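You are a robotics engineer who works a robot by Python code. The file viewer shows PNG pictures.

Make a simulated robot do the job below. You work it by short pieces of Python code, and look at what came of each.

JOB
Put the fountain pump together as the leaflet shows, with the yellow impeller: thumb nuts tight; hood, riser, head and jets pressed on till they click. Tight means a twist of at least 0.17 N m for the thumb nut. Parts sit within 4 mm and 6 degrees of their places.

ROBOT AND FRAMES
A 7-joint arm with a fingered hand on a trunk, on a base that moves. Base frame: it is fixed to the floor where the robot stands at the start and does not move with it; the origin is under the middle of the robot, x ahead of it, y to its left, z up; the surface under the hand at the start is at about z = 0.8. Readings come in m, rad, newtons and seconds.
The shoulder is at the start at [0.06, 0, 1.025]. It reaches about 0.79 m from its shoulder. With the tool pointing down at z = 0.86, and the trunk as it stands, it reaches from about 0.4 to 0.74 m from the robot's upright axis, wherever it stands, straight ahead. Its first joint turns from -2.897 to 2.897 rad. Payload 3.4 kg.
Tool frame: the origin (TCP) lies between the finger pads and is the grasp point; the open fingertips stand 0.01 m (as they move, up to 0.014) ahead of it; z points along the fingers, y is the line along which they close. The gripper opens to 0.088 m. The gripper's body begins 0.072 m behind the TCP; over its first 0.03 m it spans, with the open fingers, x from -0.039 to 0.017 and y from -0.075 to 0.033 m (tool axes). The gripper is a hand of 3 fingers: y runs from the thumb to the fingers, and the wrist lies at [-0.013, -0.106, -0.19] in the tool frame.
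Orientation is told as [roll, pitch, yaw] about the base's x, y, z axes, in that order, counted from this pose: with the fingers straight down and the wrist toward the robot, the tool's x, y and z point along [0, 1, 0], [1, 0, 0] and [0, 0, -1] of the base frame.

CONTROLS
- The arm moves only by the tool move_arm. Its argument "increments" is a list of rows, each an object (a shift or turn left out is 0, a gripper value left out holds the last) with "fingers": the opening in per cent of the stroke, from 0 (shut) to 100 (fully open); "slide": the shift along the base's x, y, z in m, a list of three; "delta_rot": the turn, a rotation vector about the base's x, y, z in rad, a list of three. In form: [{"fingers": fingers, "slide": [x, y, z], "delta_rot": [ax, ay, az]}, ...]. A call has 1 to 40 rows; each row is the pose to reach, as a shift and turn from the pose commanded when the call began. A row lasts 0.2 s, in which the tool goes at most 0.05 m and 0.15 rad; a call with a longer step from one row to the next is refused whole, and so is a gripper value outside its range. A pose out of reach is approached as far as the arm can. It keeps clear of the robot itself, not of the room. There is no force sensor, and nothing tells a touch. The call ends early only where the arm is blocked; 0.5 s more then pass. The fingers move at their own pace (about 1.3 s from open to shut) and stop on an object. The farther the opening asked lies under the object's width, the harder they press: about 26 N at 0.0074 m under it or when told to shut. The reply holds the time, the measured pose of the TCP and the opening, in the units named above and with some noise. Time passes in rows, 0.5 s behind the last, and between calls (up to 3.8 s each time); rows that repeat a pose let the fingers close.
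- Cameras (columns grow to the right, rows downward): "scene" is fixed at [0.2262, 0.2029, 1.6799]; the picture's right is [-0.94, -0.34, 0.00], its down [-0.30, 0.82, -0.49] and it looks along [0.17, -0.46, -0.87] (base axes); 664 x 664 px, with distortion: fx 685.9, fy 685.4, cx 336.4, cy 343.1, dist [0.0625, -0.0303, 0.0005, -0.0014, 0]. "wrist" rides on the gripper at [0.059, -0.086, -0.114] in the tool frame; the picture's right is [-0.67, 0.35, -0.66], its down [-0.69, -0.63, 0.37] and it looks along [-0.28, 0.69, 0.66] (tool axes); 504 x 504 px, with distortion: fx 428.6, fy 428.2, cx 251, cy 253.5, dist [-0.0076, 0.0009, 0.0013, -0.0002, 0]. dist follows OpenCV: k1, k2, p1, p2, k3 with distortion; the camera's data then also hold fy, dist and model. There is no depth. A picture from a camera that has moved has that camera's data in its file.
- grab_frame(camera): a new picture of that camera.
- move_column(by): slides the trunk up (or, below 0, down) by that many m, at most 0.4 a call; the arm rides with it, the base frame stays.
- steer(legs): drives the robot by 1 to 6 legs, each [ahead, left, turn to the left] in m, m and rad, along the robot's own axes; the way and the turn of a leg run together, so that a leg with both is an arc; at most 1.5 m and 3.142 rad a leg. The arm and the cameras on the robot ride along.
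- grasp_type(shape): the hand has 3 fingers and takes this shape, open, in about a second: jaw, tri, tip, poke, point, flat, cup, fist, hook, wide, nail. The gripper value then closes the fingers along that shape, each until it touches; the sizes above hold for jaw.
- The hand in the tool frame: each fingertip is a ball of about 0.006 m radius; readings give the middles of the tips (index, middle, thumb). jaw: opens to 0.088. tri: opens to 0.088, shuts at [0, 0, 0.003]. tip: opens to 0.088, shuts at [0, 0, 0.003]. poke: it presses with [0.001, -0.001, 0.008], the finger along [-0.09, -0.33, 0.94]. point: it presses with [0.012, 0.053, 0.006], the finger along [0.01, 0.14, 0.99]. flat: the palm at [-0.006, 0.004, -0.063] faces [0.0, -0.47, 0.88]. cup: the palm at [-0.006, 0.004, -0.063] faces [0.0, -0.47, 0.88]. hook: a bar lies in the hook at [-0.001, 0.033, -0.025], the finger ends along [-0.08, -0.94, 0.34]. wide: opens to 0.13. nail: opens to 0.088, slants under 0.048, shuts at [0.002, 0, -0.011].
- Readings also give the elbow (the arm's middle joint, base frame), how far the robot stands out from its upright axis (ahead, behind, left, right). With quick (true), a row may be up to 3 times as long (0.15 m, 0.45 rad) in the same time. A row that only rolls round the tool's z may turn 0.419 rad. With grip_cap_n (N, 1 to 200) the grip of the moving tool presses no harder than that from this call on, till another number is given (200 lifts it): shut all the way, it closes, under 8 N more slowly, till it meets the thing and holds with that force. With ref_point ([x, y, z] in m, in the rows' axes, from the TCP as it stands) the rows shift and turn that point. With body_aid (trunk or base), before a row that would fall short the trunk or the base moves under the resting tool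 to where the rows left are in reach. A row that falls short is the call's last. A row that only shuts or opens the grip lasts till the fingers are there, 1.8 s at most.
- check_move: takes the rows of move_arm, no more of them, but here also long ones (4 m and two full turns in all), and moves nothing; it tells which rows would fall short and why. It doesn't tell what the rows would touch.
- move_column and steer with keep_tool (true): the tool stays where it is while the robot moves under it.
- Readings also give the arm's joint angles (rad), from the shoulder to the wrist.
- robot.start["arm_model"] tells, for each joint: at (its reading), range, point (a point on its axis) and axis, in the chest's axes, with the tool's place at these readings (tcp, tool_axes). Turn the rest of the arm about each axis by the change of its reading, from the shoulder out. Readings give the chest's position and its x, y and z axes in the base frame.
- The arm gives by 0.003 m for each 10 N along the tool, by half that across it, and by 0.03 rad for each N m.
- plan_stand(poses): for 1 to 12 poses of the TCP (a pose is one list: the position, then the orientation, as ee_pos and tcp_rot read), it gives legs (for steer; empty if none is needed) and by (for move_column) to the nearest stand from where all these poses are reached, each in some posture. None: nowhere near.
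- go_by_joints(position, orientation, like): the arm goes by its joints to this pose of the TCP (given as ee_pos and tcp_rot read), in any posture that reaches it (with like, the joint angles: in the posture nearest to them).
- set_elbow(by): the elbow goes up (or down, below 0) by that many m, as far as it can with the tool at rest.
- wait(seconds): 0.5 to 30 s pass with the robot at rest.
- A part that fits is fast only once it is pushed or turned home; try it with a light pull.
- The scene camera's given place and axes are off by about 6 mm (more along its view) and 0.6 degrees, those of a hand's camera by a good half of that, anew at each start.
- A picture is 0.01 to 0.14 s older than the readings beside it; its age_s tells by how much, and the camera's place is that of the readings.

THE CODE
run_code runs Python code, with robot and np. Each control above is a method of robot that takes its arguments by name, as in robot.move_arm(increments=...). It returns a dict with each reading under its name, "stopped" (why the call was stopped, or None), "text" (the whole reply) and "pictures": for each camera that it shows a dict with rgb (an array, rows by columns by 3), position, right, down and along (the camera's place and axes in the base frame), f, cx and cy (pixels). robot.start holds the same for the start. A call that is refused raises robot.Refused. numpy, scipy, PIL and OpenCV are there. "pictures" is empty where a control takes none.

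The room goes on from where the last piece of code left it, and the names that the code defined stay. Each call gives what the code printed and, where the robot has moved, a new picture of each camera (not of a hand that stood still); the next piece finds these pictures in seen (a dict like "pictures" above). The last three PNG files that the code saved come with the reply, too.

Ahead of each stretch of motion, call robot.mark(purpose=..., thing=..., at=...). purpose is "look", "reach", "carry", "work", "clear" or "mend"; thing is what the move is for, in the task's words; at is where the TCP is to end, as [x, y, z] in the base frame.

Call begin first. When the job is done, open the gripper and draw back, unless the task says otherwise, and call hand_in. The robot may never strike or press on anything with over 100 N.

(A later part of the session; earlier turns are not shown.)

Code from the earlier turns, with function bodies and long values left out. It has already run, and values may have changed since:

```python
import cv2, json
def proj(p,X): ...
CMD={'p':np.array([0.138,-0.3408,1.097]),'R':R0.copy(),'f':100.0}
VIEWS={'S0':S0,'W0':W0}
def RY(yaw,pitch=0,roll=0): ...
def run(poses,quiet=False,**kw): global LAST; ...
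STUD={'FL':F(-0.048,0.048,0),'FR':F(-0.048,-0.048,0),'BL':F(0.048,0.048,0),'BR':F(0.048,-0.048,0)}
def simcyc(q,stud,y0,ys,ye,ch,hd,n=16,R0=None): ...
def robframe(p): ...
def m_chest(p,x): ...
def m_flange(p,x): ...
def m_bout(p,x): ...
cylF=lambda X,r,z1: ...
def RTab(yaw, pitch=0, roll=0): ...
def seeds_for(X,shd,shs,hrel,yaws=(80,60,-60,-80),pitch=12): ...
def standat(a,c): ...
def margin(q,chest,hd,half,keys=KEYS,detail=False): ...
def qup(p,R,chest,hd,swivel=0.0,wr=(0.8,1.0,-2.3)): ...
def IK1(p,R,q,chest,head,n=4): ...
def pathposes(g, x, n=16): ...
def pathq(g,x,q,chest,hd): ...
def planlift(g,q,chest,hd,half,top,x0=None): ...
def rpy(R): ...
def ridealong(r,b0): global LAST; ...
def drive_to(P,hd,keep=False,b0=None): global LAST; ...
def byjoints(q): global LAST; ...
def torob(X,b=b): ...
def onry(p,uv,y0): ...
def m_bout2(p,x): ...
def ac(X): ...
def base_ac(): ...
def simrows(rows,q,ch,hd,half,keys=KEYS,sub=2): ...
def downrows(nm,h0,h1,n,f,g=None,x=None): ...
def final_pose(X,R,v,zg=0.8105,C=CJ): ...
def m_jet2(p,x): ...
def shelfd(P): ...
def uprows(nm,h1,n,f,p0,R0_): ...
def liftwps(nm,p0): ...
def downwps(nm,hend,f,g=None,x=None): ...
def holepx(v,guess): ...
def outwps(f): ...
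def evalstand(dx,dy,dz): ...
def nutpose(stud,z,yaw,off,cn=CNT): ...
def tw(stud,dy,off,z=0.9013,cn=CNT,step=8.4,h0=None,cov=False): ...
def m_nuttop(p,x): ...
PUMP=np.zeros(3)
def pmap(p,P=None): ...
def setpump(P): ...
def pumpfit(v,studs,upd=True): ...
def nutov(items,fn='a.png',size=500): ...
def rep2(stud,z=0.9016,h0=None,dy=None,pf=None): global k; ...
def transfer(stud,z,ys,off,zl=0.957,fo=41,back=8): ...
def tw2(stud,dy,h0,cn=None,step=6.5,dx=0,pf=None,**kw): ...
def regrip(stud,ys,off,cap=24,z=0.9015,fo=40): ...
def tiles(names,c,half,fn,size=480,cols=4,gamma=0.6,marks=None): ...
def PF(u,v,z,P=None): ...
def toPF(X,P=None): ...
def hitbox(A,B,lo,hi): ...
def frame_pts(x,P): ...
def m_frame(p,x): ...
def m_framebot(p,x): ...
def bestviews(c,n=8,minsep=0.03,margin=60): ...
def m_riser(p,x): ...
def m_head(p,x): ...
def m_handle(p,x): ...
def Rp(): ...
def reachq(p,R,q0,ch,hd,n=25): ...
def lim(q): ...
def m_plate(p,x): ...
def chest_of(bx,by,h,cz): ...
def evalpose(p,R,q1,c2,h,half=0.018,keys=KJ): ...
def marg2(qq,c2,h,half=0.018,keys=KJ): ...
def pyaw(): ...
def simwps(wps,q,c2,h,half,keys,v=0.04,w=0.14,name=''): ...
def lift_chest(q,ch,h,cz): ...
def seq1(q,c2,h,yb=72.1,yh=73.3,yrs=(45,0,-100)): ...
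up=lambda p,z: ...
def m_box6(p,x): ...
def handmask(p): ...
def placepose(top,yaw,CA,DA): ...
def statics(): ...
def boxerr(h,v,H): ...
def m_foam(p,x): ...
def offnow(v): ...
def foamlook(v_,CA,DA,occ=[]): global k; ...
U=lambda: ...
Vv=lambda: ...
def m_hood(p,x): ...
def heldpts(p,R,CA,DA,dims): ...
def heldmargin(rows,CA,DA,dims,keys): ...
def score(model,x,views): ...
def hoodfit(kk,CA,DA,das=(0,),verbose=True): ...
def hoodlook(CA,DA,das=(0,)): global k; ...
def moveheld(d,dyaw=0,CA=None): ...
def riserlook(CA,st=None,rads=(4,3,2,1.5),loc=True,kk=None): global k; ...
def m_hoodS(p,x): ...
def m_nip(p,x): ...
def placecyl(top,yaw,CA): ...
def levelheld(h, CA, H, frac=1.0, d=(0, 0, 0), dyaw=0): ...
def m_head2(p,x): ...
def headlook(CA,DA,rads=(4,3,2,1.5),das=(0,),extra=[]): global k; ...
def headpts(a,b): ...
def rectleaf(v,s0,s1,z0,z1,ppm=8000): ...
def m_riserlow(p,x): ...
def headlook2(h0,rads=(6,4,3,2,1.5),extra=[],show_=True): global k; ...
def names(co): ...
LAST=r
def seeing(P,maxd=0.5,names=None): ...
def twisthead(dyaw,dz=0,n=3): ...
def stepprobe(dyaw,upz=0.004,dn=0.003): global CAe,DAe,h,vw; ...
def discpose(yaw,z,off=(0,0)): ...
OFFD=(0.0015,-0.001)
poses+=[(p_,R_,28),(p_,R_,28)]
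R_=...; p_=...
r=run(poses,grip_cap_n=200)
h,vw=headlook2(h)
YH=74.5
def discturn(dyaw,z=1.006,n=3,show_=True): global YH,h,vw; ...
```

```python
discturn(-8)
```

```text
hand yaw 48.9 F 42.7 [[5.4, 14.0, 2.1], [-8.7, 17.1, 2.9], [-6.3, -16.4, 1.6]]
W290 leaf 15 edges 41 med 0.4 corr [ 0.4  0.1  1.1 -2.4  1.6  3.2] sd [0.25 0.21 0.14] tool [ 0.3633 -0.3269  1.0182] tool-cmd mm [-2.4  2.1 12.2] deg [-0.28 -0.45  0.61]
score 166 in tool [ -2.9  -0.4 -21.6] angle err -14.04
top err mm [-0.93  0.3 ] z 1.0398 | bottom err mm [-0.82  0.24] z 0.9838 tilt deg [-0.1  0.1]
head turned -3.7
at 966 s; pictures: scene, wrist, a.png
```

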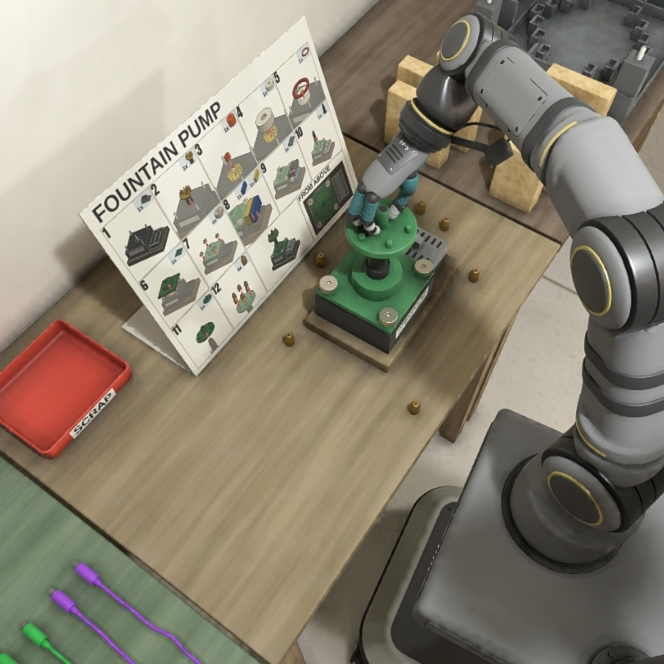

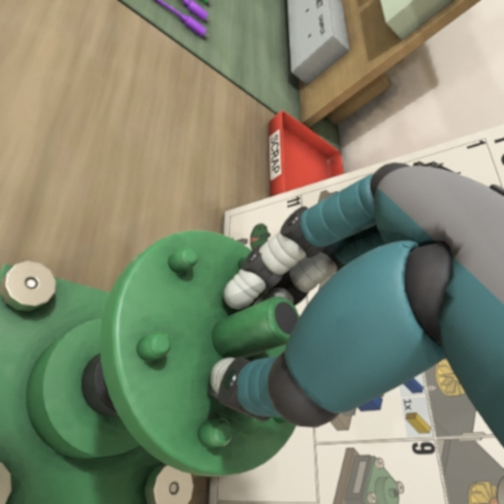

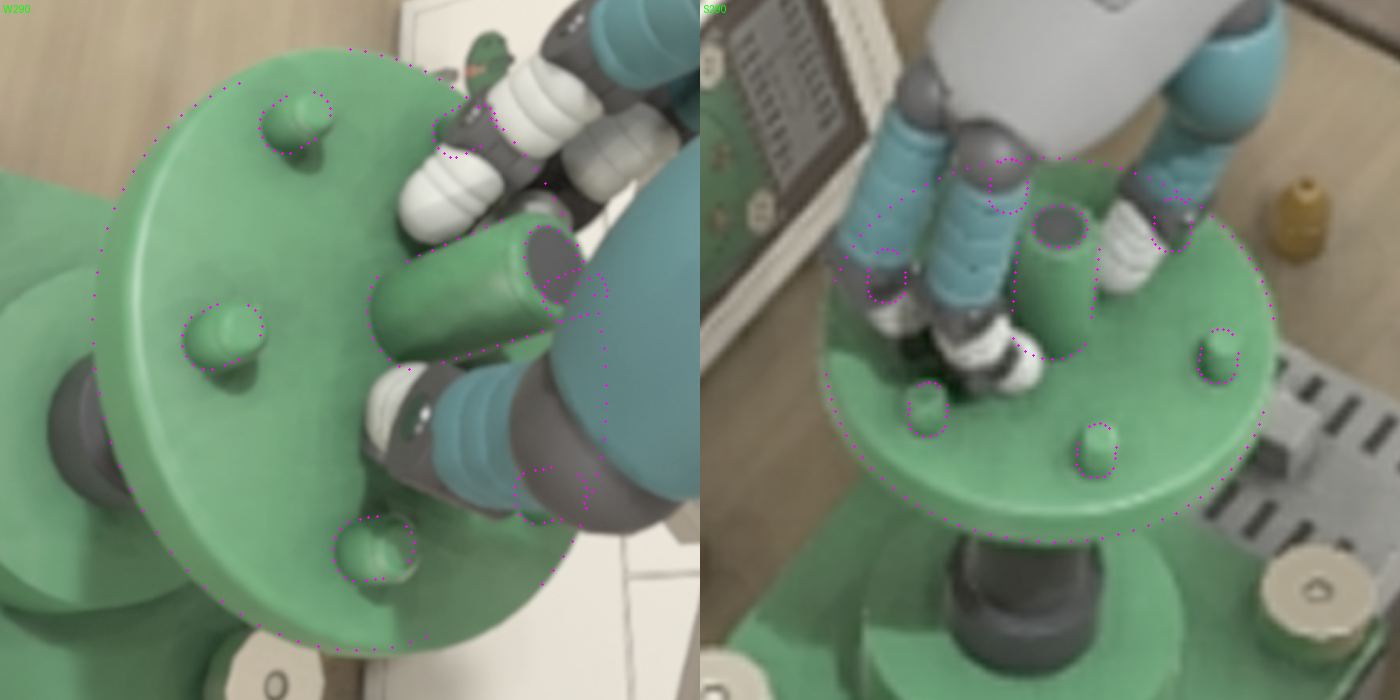

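```python
for i_ in range(2):
    d_=discturn(-14,n=4)
    if d_>-3: print('stopped following'); break
```

```text
hand yaw 34.8 F 43.3 [[5.4, 14.0, 2.1], [-8.7, 17.1, 2.9], [-7.2, -15.8, 1.3]]
W291 leaf 82 edges 53 med 0.36 corr [ 0.5  0.4  0.8 -3.4  3.2  1.5] sd [0.18 0.14 0.08] tool [ 0.364  -0.3269  1.0184] tool-cmd mm [-1.9  2.  12.4] deg [-0.4  -0.69  0.62]
score 152 in tool [ -2.6  -0.5 -21.8] angle err -20.2
top err mm [-1.14  0.15] z 1.0403 | bottom err mm [-1.03  0.26] z 0.9843 tilt deg [-0.1 -0.1]
head turned -6.2
hand yaw 20.8 F 44.0 [[4.6, 12.6, 2.0], [-8.9, 16.1, 2.7], [-8.1, -16.0, 1.1]]
W292 leaf 90 edges 134 med 0.43 corr [ 0.6  0.3  0.6 -2.4  1.1  0.6] sd [0.18 0.17 0.08] tool [ 0.3649 -0.3274  1.0188] tool-cmd mm [-1.3  1.4 12.8] deg [-0.49 -0.61  0.42]
score 145 in tool [ -1.9  -0.3 -21.8] angle err -27.41
top err mm [-0.96  0.22] z 1.0407 | bottom err mm [-1.25  0.68] z 0.9847 tilt deg [ 0.3 -0.5]
head turned -7.2
at 968 s; pictures: scene, wrist, a.png
```

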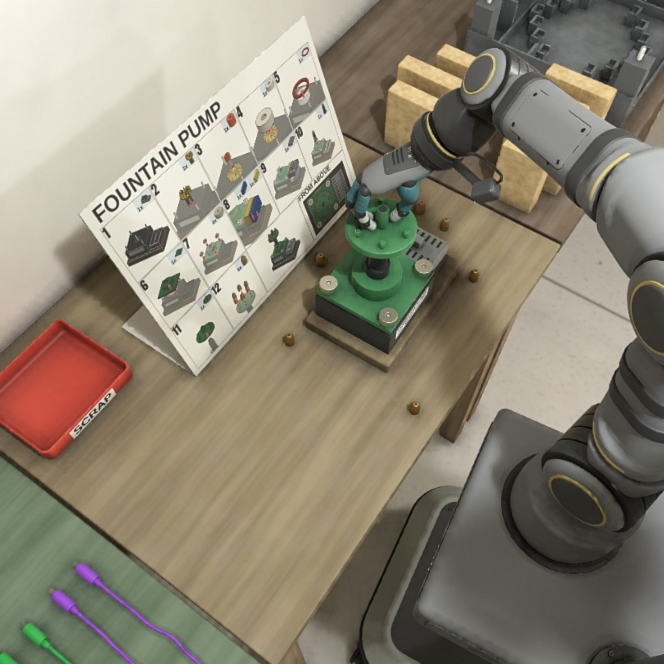

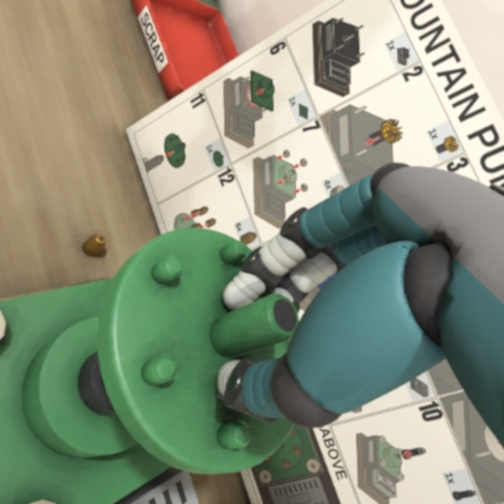

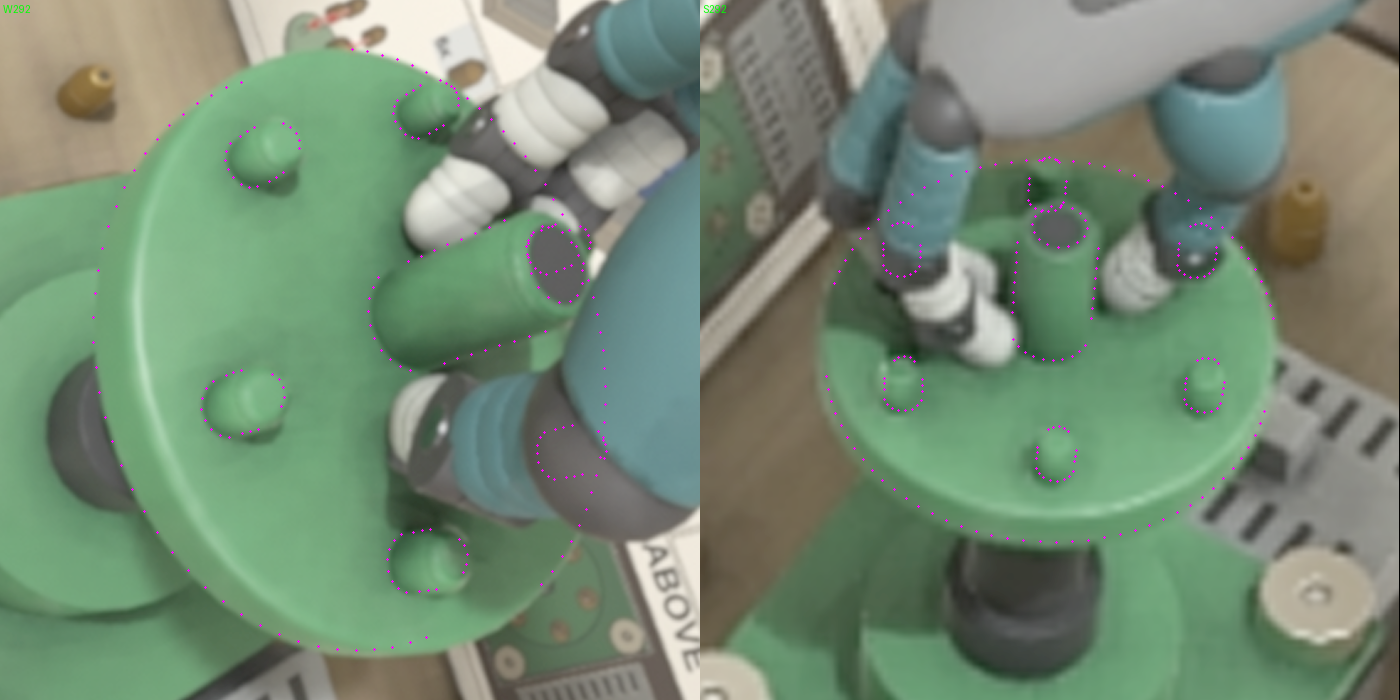

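```python
for i_ in range(2):
    d_=discturn(-14,n=4)
    print(LAST['joint angles'])
    if d_>-3: print('stopped following'); break
```

```text
hand yaw 7.0 F 40.0 [[4.6, 12.6, 2.0], [-8.9, 16.1, 2.7], [-8.1, -16.0, 1.1]]
W293 leaf 90 edges 136 med 0.4 corr [ 0.4  0.1  0.3 -2.8  2.9  1.2] sd [0.17 0.17 0.08] tool [ 0.3656 -0.3279  1.0186] tool-cmd mm [-0.8  0.9 12.6] deg [-0.75 -0.47  0.77]
score 173 in tool [ -1.   -0.5 -22. ] angle err 25.6
top err mm [-0.94  0.65] z 1.0406 | bottom err mm [-1.14  0.85] z 0.9846 tilt deg [ 0.2 -0.2]
head turned -7.0
[0.332, -0.096, -0.377, 1.963, 0.6, 0.941, -1.236]
hand yaw -7.3 F 45.7 [[4.6, 12.6, 2.0], [-8.9, 16.1, 2.7], [-7.6, -14.9, 0.1]]
W294 leaf 90 edges 108 med 0.43 corr [-0.1 -0.4  1.  -1.4  0.4  1.6] sd [0.15 0.18 0.07] tool [ 0.3661 -0.3288  1.019 ] tool-cmd mm [-0.5 -0.1 13. ] deg [-0.83 -0.61  0.4 ]
score 160 in tool [ -0.5  -0.4 -22. ] angle err 16.36
top err mm [-0.62  0.34] z 1.041 | bottom err mm [-1.01  0.96] z 0.985 tilt deg [ 0.4 -0.6]
head turned -9.2
[0.347, -0.175, -0.302, 2.042, 0.464, 0.771, -0.904]
at 971 s; pictures: scene, wrist, a.png
```

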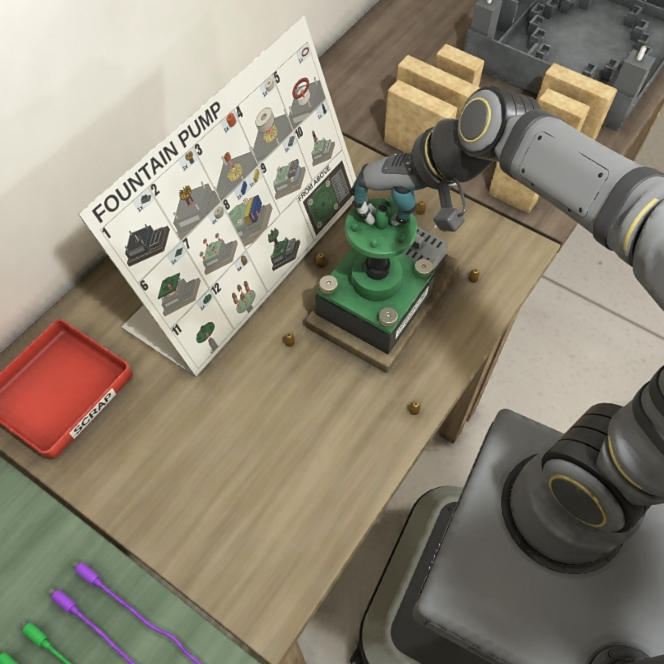

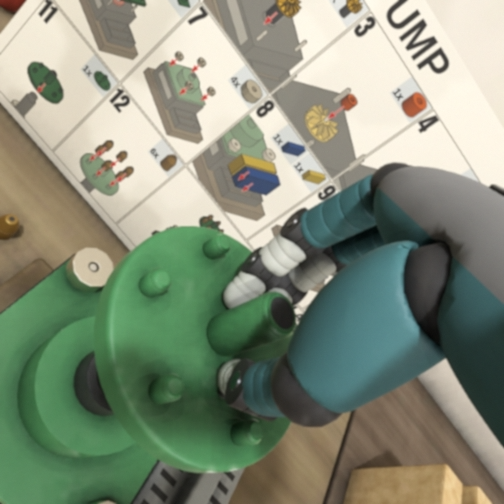

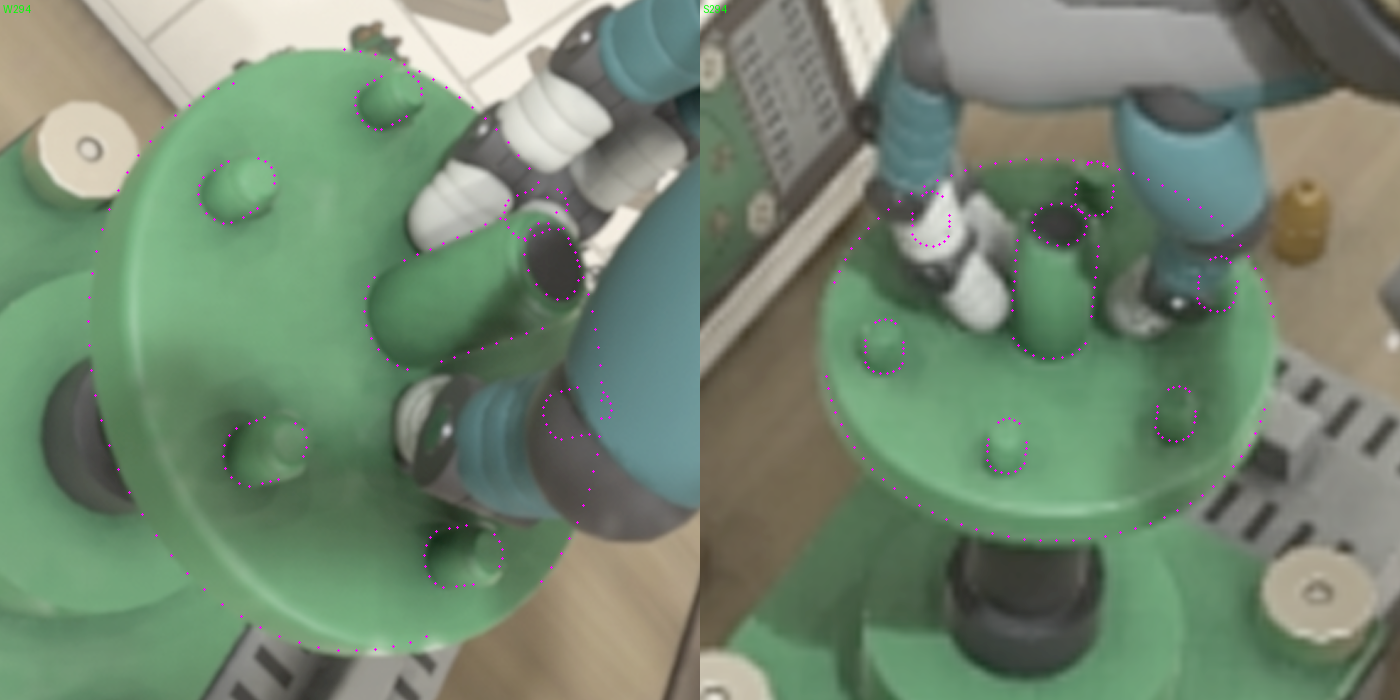

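```python
d_=discturn(-14,n=4); print(LAST['joint angles'])
ae=(np.degrees(h['a'])-pyaw()-90+30)%60-30
if d_<-3 and ae>2:
    d_=discturn(float(np.clip(-ae*14/abs(d_),-14,-3)),n=3); print(LAST['joint angles'])
```

```text
hand yaw -21.1 F 44.7 [[4.0, 13.9, 2.7], [-8.9, 16.1, 2.7], [-7.0, -15.2, 1.0]]
W295 leaf 90 edges 54 med 0.42 corr [-0.3 -0.   0.2 -1.6  0.2  3.1] sd [0.17 0.2  0.07] tool [ 0.3657 -0.3292  1.0193] tool-cmd mm [-1.1 -0.5 13.3] deg [-0.58 -0.59  0.5 ]
score 166 in tool [  0.8  -0.5 -22.1] angle err 9.79
top err mm [-0.65  1.18] z 1.0414 | bottom err mm [-0.97  1.4 ] z 0.9854 tilt deg [ 0.3 -0.2]
head turned -6.6
[0.408, -0.229, -0.18, 2.096, 0.269, 0.66, -0.504]
hand yaw -35.2 F 44.3 [[4.5, 14.5, 2.6], [-9.0, 17.4, 3.0], [-7.9, -14.4, 1.1]]
W296 leaf 90 edges 47 med 0.42 corr [ 0.3  0.6 -0.2 -0.9  1.   3.1] sd [0.17 0.2  0.08] tool [ 0.3662 -0.3293  1.0193] tool-cmd mm [-0.9 -0.4 13.3] deg [-0.65 -0.29  0.53]
score 143 in tool [  0.8  -1.2 -22.3] angle err 5.61
top err mm [-0.35  1.62] z 1.0416 | bottom err mm [-0.43  1.77] z 0.9856 tilt deg [ 0.1 -0.2]
head turned -4.2
[0.522, -0.253, 0.003, 2.122, 0.016, 0.616, -0.03]
at 973 s; pictures: scene, wrist, a.png
```

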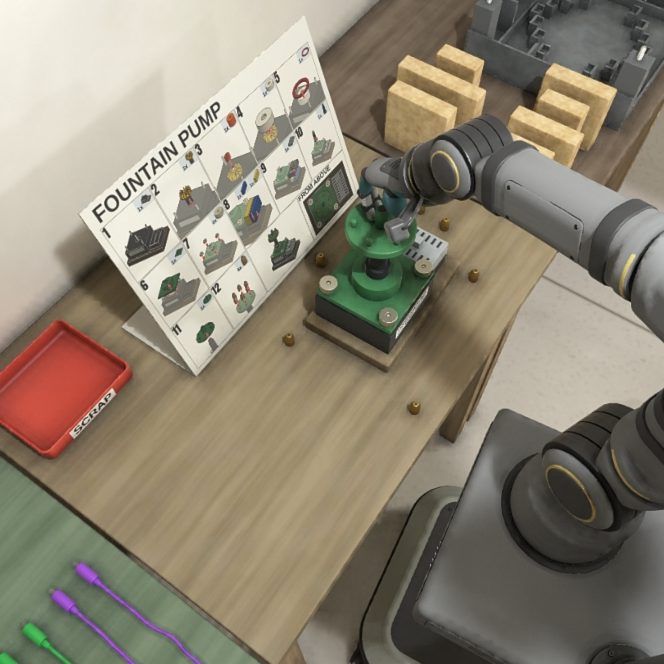

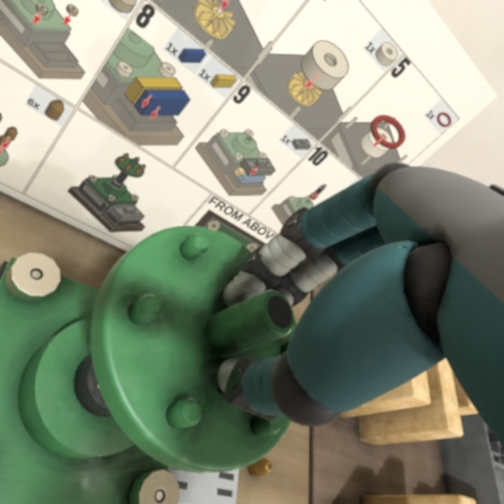

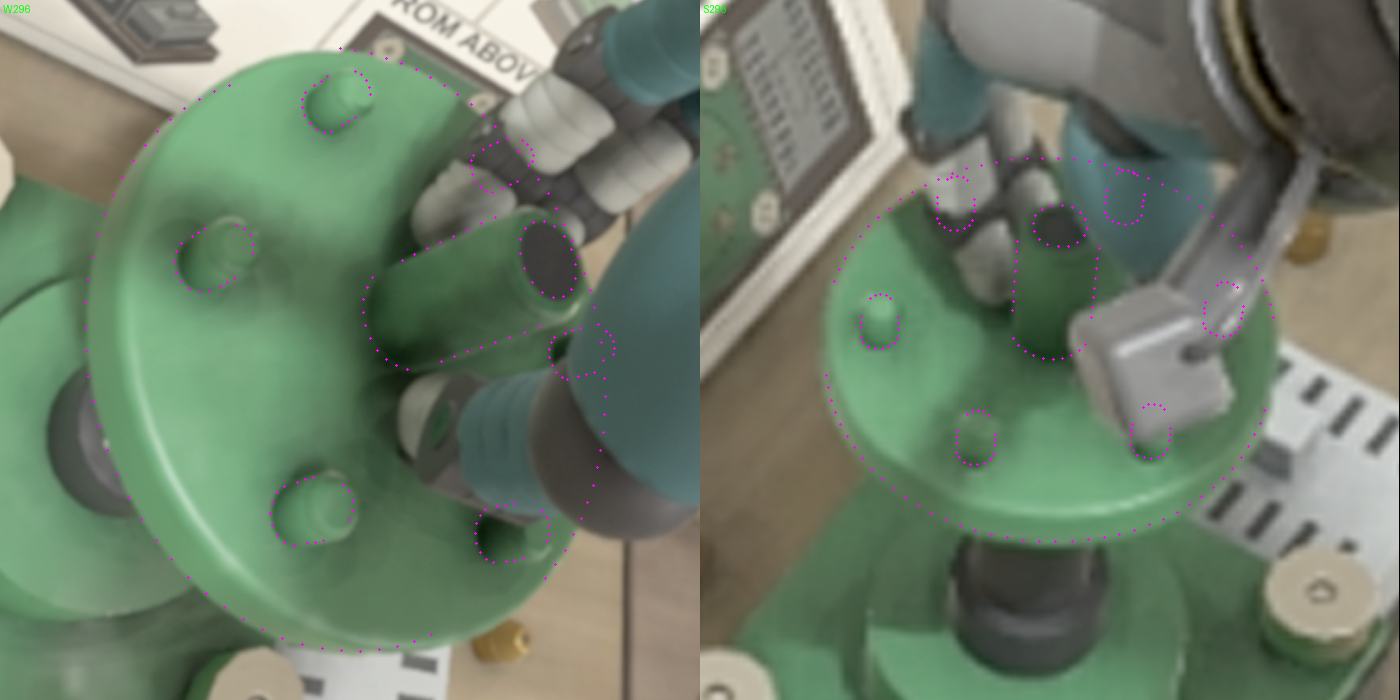

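```python
for s_ in ('S256','S287','S296'):
    print(s_, pumpfit(s_,['FL','BL','BR']))
print(PUMP)
d_=discturn(-12,n=4); print(LAST['joint angles'])
```

```text
S256 pump [-4.24  0.58  1.23] res [ 0.06  0.03 -0.08  0.09  0.02 -0.13 -0.01]
S256 None
S287 pump [-3.07  1.05  2.34] res [ 0.25 -0.26  0.27  1.76 -0.52 -1.51  0.13]
S287 None
S296 pump [-3.96  1.64  1.71] res [-0.02  0.74 -0.22  1.6   0.24 -2.34 -0.07]
S296 None
[-0.004   0.0016  0.0298]
hand yaw -46.9 F 40.7 [[4.6, 13.3, 1.6], [-9.0, 17.4, 3.0], [-8.0, -14.7, 1.6]]
W297 leaf 90 edges 59 med 0.38 corr [-1.6 -1.3 -0.6 -1.2 -1.1  1.8] sd [0.16 0.2  0.08] tool [ 0.3668 -0.3278  1.019 ] tool-cmd mm [-0.4  1.2 13. ] deg [-0.98 -0.51  0.69]
score 150 in tool [ -0.1  -1.  -22.9] angle err -0.41
top err mm [-0.12  2.52] z 1.0418 | bottom err mm [-0.47  2.95] z 0.9858 tilt deg [ 0.4 -0.4]
head turned -5.6
[0.627, -0.26, 0.164, 2.128, -0.194, 0.634, 0.37]
at 974 s; pictures: scene, wrist, a.png
```

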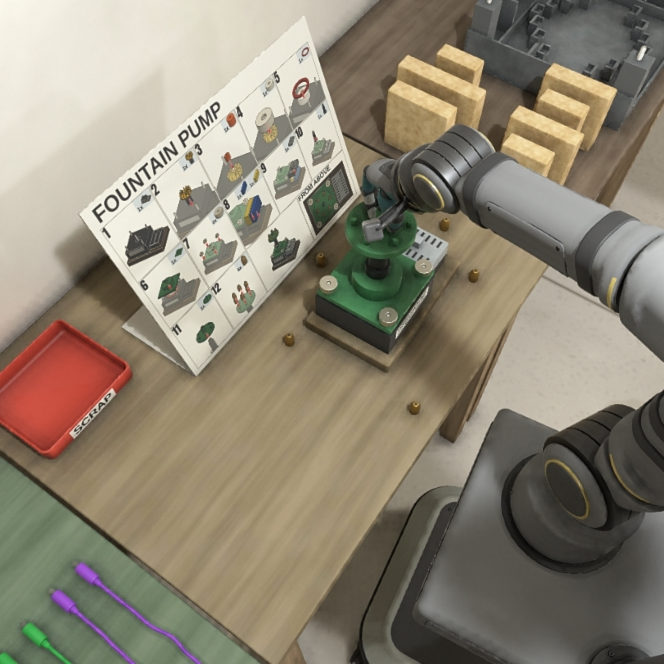

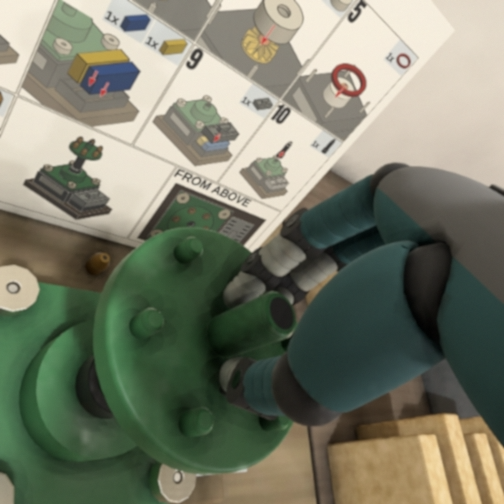

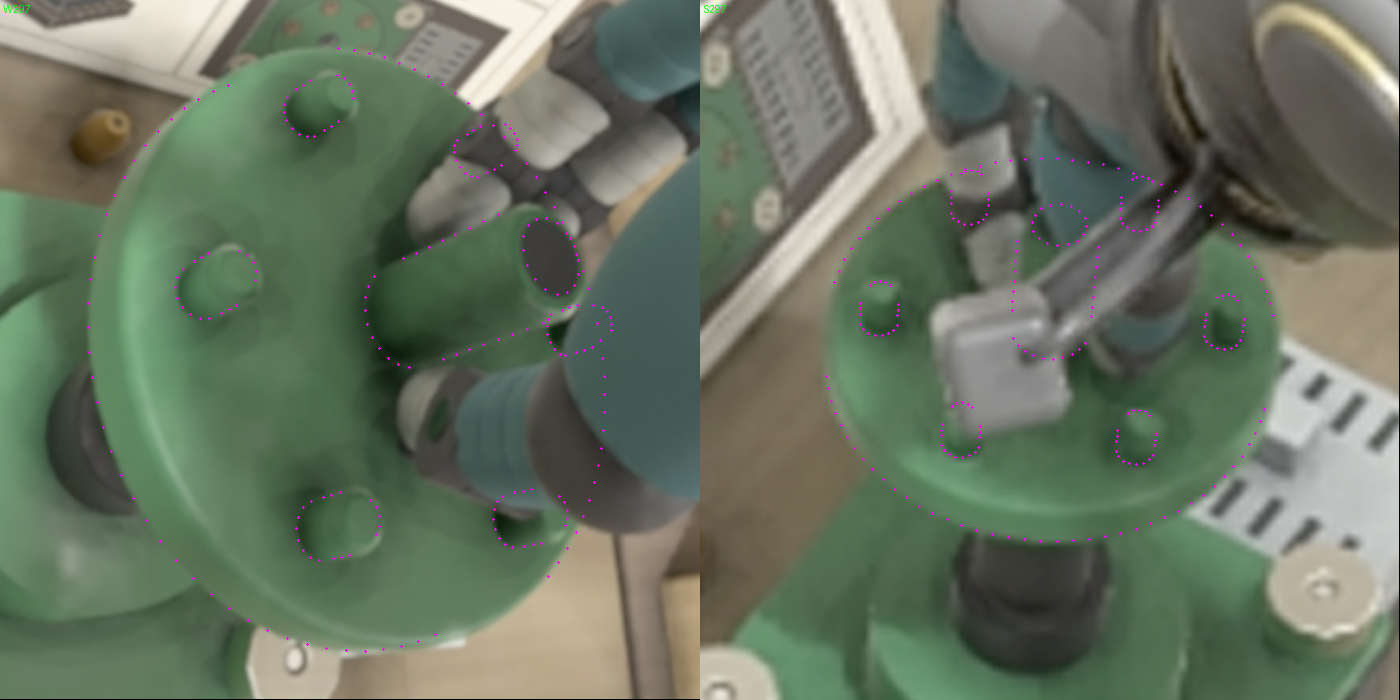

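```python
setpump(np.array([-0.0042,0.00047,np.radians(1.3)]))
pumpfit('S297',['FL','BL'],upd=False); pumpfit('S256',['FL','BL'],upd=False)
robot.mark(purpose='work',thing='head',at=[0.365,-0.330,1.026])
poses=[]
for yaw,z in [(-44,1.012),(-40,1.019),(-36,1.024),(-28,1.026),(-20,1.026),(-12,1.026),(-4,1.026),(4,1.026),(10,1.0255)]:
    p_,R_=discpose(yaw,z,(0.0012,-0.0012)); poses.append((p_,R_,28))
YH=10
poses+=[(p_,R_,0),(p_,R_,0)]
r=run(poses,grip_cap_n=11); print(r['fingertips'])
h,vw=headlook2(dict(h,z=1.042))
```

```text
S297 pump [-4.22  0.49  1.17] res [ 0.14 -0.03 -0.14  0.03 -0.02]
S256 pump [-4.24  0.52  1.22] res [ 0.08 -0.02 -0.08  0.02 -0.01]
t 978.2 ee [0.365, -0.3268, 1.0251] rot [-0.2 -0.2 10. ] w 0.0089 cmd [ 0.366  -0.3289  1.0255] stopped None q [0.293, -0.082, -0.428, 1.922, 0.606, 1.009, -1.272]
[[0.0044, 0.0109, 0.0031], [-0.0097, 0.0089, 0.0032], [-0.0006, -0.0113, 0.0022]]
W298 leaf 90 edges 130 med 0.35 corr [ 0.5  0.7  0.1 -0.4  1.  -0.1] sd [0.17 0.18 0.07] tool [ 0.3654 -0.3285  1.0257] tool-cmd mm [-0.7  0.4  0.2] deg [-0.25 -0.1   0.07]
score 159 in tool [ -0.1  -0.5 -15.4] angle err -1.2
top err mm [-1.1   0.68] z 1.0412 | bottom err mm [-1.24  0.59] z 0.9852 tilt deg [0.1 0.1]
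at 978 s; pictures: scene, wrist, a.png
```

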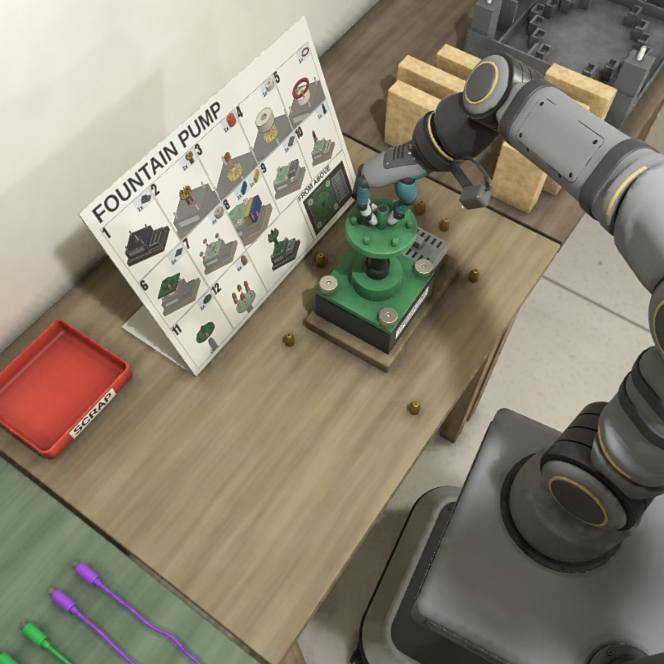

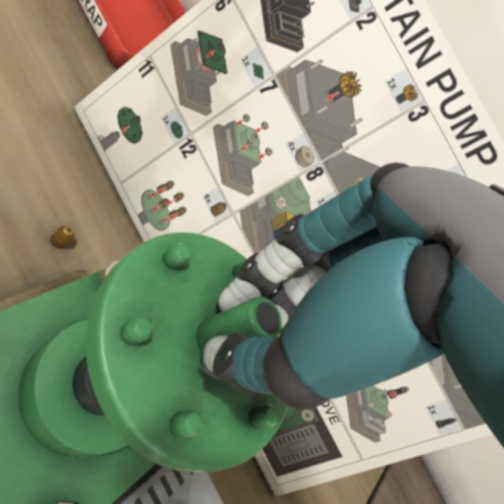

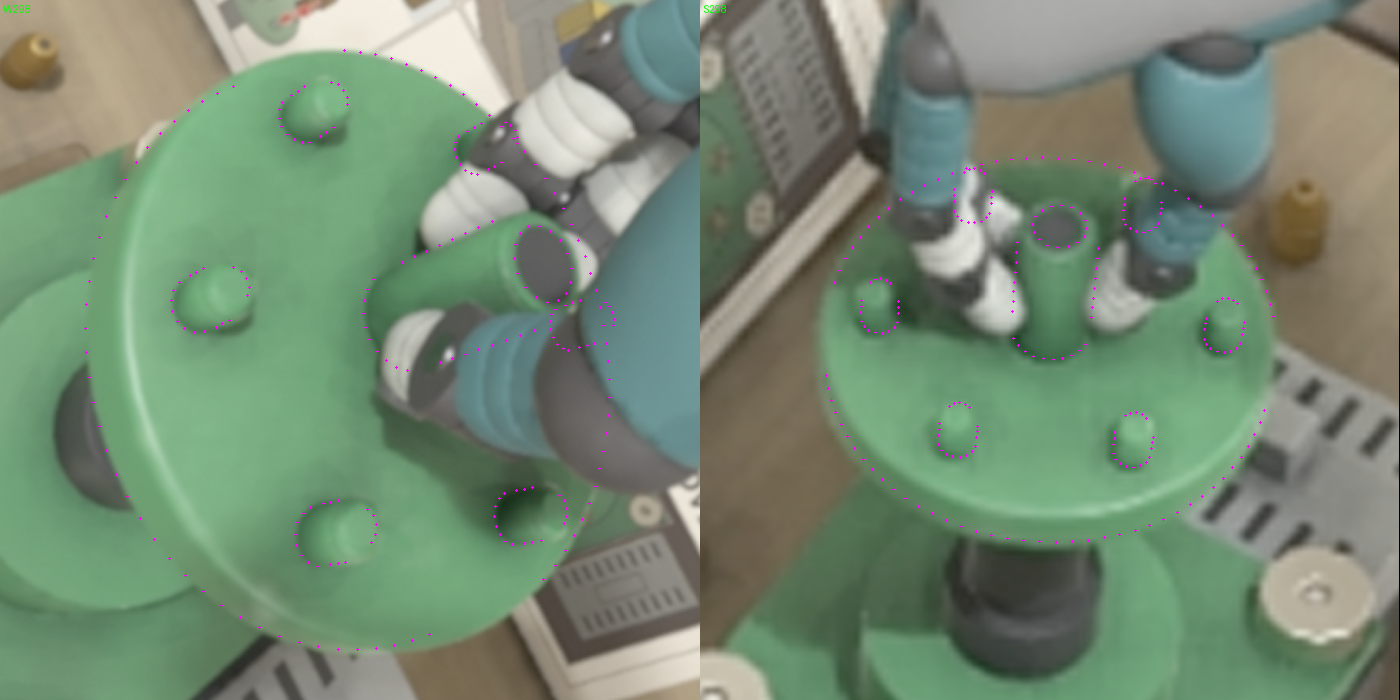

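```python
pc=CMD['p'].copy(); Rc=CMD['R']
r=run([(pc+np.array([0.0005,-0.0013,0]),Rc,0),(pc+np.array([0.001,-0.0026,0]),Rc,0)]); print(r['fingertips'])
h,vw=headlook2(h)
```

```text
t 979.1 ee [0.3647, -0.3287, 1.0254] rot [-0.2 -0.2 10. ] w 0.009 cmd [ 0.367  -0.3315  1.0255] stopped None q [0.295, -0.075, -0.429, 1.915, 0.611, 1.011, -1.276]
[[0.0061, 0.0102, 0.0041], [-0.0087, 0.0084, 0.0024], [0.0012, -0.011, 0.0024]]
W299 leaf 90 edges 132 med 0.39 corr [ 0.5 -0.3  0.1 -0.1  0.3  0.4] sd [0.17 0.17 0.08] tool [ 0.3658 -0.3296  1.0256] tool-cmd mm [-1.2  1.9  0.1] deg [-0.19 -0.14  0.08]
score 159 in tool [  0.8  -0.5 -15.4] angle err -1.09
top err mm [-0.93  0.44] z 1.041 | bottom err mm [-1.15  0.47] z 0.985 tilt deg [ 0.2 -0. ]
at 979 s; pictures: scene, wrist, a.png
```

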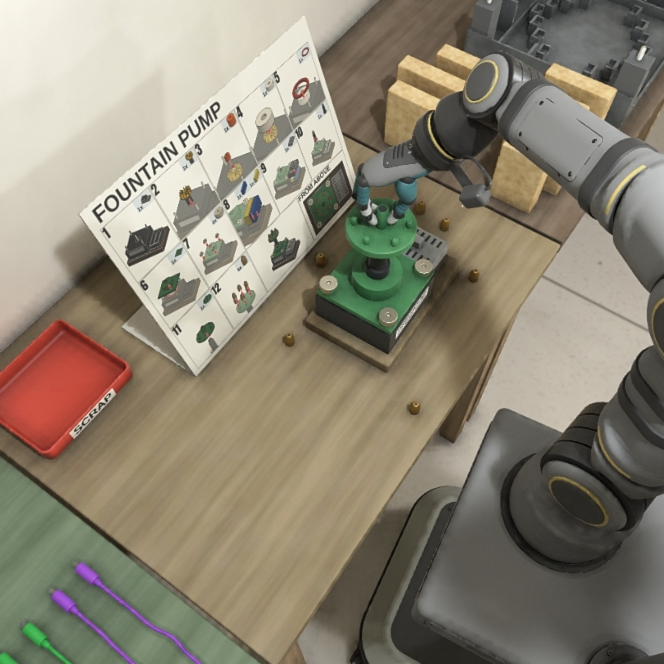

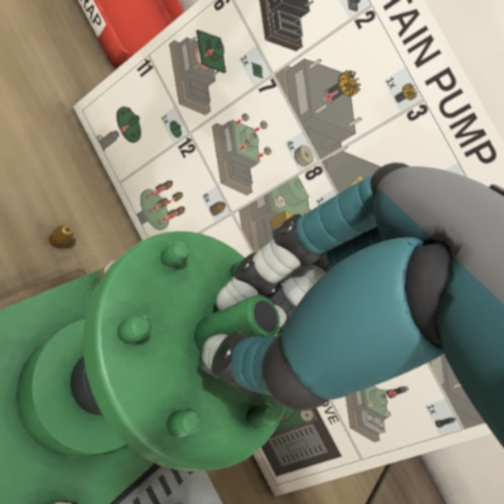

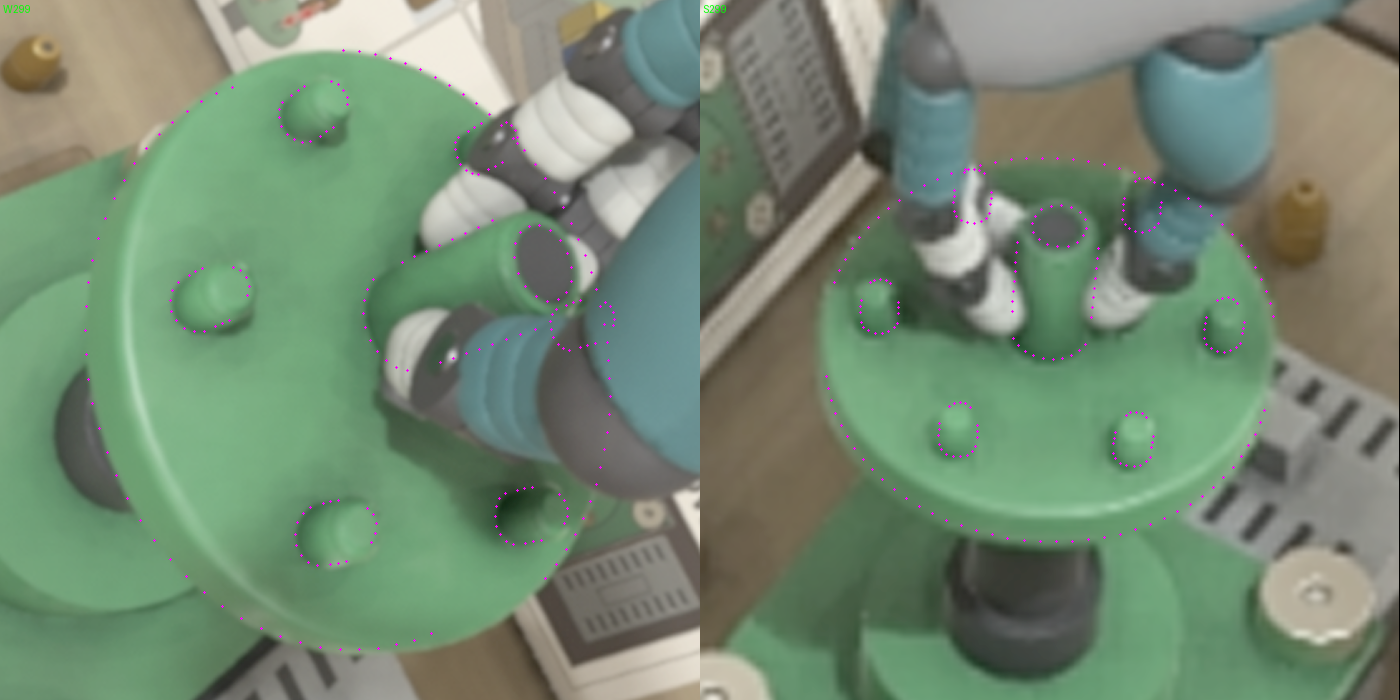

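```python
pc=CMD['p'].copy(); Rc=CMD['R']
r=run([(pc+np.array([0.0004,-0.001,0]),Rc,0),(pc+np.array([0.0008,-0.002,0]),Rc,0)]); print(r['fingertips'])
h,vw=headlook2(h)
```

```text
t 980.0 ee [0.3647, -0.3301, 1.0267] rot [-0.1 -0.1 10. ] w 0.0095 cmd [ 0.3678 -0.3335  1.0255] stopped None q [0.297, -0.068, -0.433, 1.908, 0.614, 1.016, -1.279]
[[0.0065, 0.0101, 0.0028], [-0.0087, 0.0084, 0.0024], [0.0012, -0.011, 0.0024]]
W300 leaf 90 edges 132 med 0.38 corr [ 0.   0.2  1.1  0.   0.8 -0. ] sd [0.17 0.18 0.08] tool [ 0.3662 -0.3306  1.0256] tool-cmd mm [-1.6  2.9  0.1] deg [-0.14 -0.06  0.11]
score 155 in tool [  1.3  -0.7 -15.7] angle err -1.16
top err mm [-0.72 -0.04] z 1.0413 | bottom err mm [-1.14  0.37] z 0.9853 tilt deg [ 0.4 -0.4]
at 980 s; pictures: scene, wrist, a.png
```

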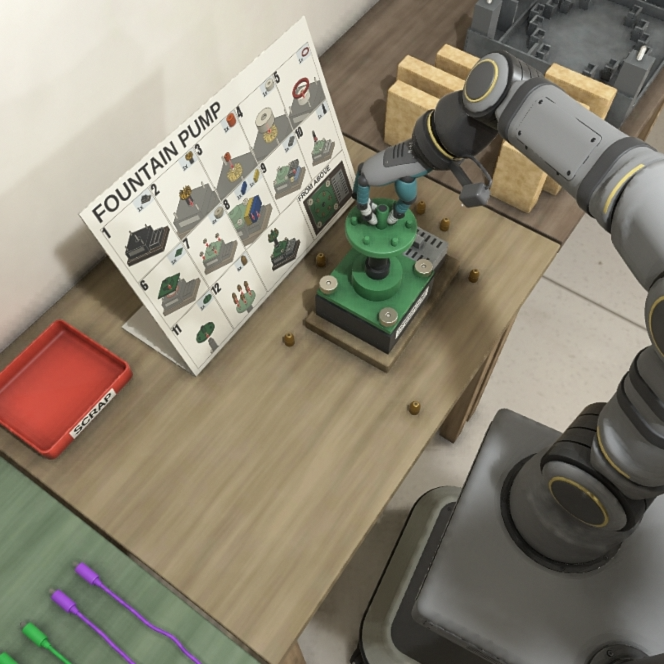

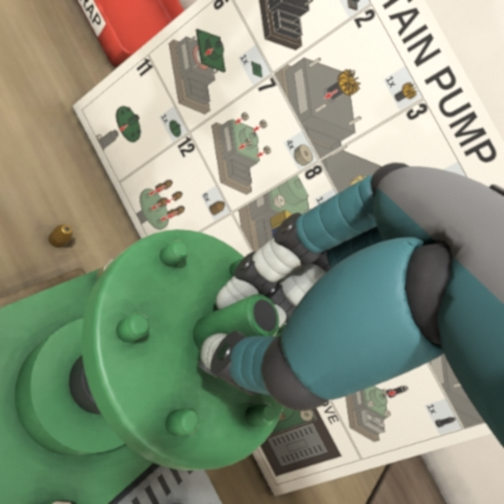

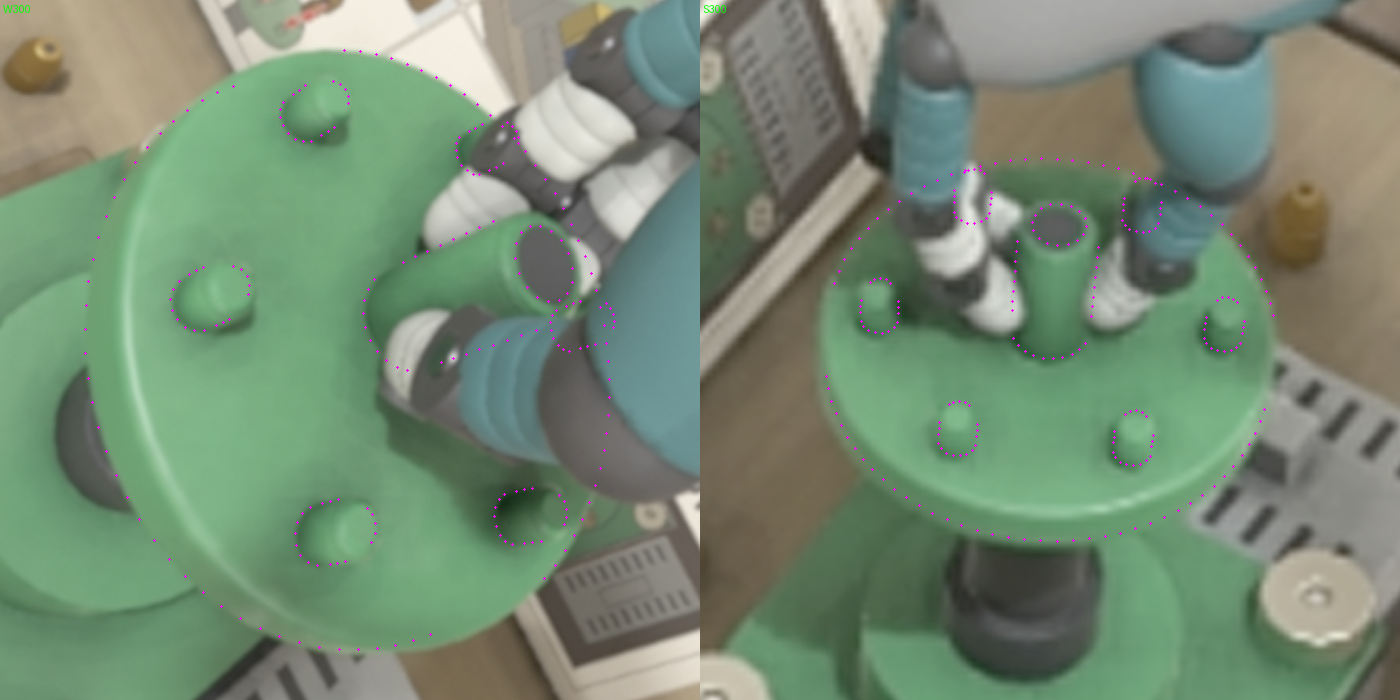

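```python
pc=CMD['p'].copy(); Rc=CMD['R']
r=run([(pc+np.array([-0.0006,0.0015,0]),Rc,0),(pc+np.array([-0.0012,0.003,0]),Rc,22),(pc+np.array([-0.0012,0.003,0]),Rc,22),(pc+np.array([-0.0012,0.003,0]),Rc,22)]); print(r['fingertips'])
h,vw=headlook2(h)
def shift(va,vb,P,half=7,up=8):
    pa,pb=VIEWS[va],VIEWS[vb]; uv=proj(pa,np.array(P))[0]
    def cr(p,hh):
        M=np.array([[up,0,-(uv[0]-hh)*up],[0,up,-(uv[1]-hh)*up]],float); g=cv2.warpAffine(p['rgb'].astype(np.float32),M,(2*hh*up,2*hh*up),flags=cv2.INTER_CUBIC); return g
    A=cr(pa,half); B=cr(pb,half+4); m=cv2.matchTemplate(B,A,cv2.TM_CCOEFF_NORMED); _,mx,_,l=cv2.minMaxLoc(m)
    return np.round((np.array(l)-4*up)/up,2),round(mx,3)
top=np.array([0.3649,-0.3287,1.041]); rim=top+np.array([-0.01,0.042,-0.032])
for v in ['S299','S300','S301','S275','S273','S268','S267']:
    print(v,'tube top',shift('S298',v,top,6,16),'near rim',shift('S298',v,rim,9,16),'nut',shift('S298',v,np.r_[STUD['FL'][:2],0.9017],10,16))
```

```text
t 981.3 ee [0.3639, -0.3269, 1.0256] rot [-0.3 -0.2 10. ] w 0.0181 cmd [ 0.3666 -0.3305  1.0255] stopped None q [0.295, -0.08, -0.429, 1.918, 0.607, 1.009, -1.274]
[[0.0065, 0.0167, 0.0035], [-0.0092, 0.014, 0.0032], [0.0001, -0.0167, 0.0026]]
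W301 leaf 90 edges 135 med 0.37 corr [ 1.4  0.5  0.8 -0.5  0.8  0.6] sd [0.17 0.18 0.08] tool [ 0.3651 -0.3296  1.0254] tool-cmd mm [-1.6  0.9 -0.1] deg [-0.26 -0.15  0.07]
score 163 in tool [ -0.2   0.4 -15.1] angle err -0.93
top err mm [-0.55 -0.3 ] z 1.0405 | bottom err mm [-1.01  0.78] z 0.9845 tilt deg [ 0.5 -1.1]
S299 tube top (array([ 0.  , -0.06]), 0.955) near rim (array([ 0.  , -0.12]), 0.998) nut (array([0., 0.]), 0.999)
S300 tube top (array([ 0. , -0.5]), 0.954) near rim (array([ 0.06, -0.5 ]), 0.995) nut (array([0., 0.]), 0.994)
S301 tube top (array([ 0.06, -0.5 ]), 0.932) near rim (array([ 0.06, -0.56]), 0.996) nut (array([0., 0.]), 0.995)
S275 tube top (array([-0.38, -1.69]), 0.931) near rim (array([-0.62, -1.44]), 0.986) nut (array([0., 0.]), 0.997)
S273 tube top (array([-0.19,  0.31]), 0.916) near rim (array([-0.19,  0.19]), 0.995) nut (array([0., 0.]), 0.997)
S268 tube top (array([ 0.19, -0.06]), 0.827) near rim (array([-0.19,  0.06]), 0.997) nut (array([0., 0.]), 0.995)
S267 tube top (array([1.12, 0.31]), 0.857) near rim (array([0.12, 0.25]), 0.993) nut (array([0., 0.]), 0.995)
at 981 s; pictures: scene, wrist, a.png
```

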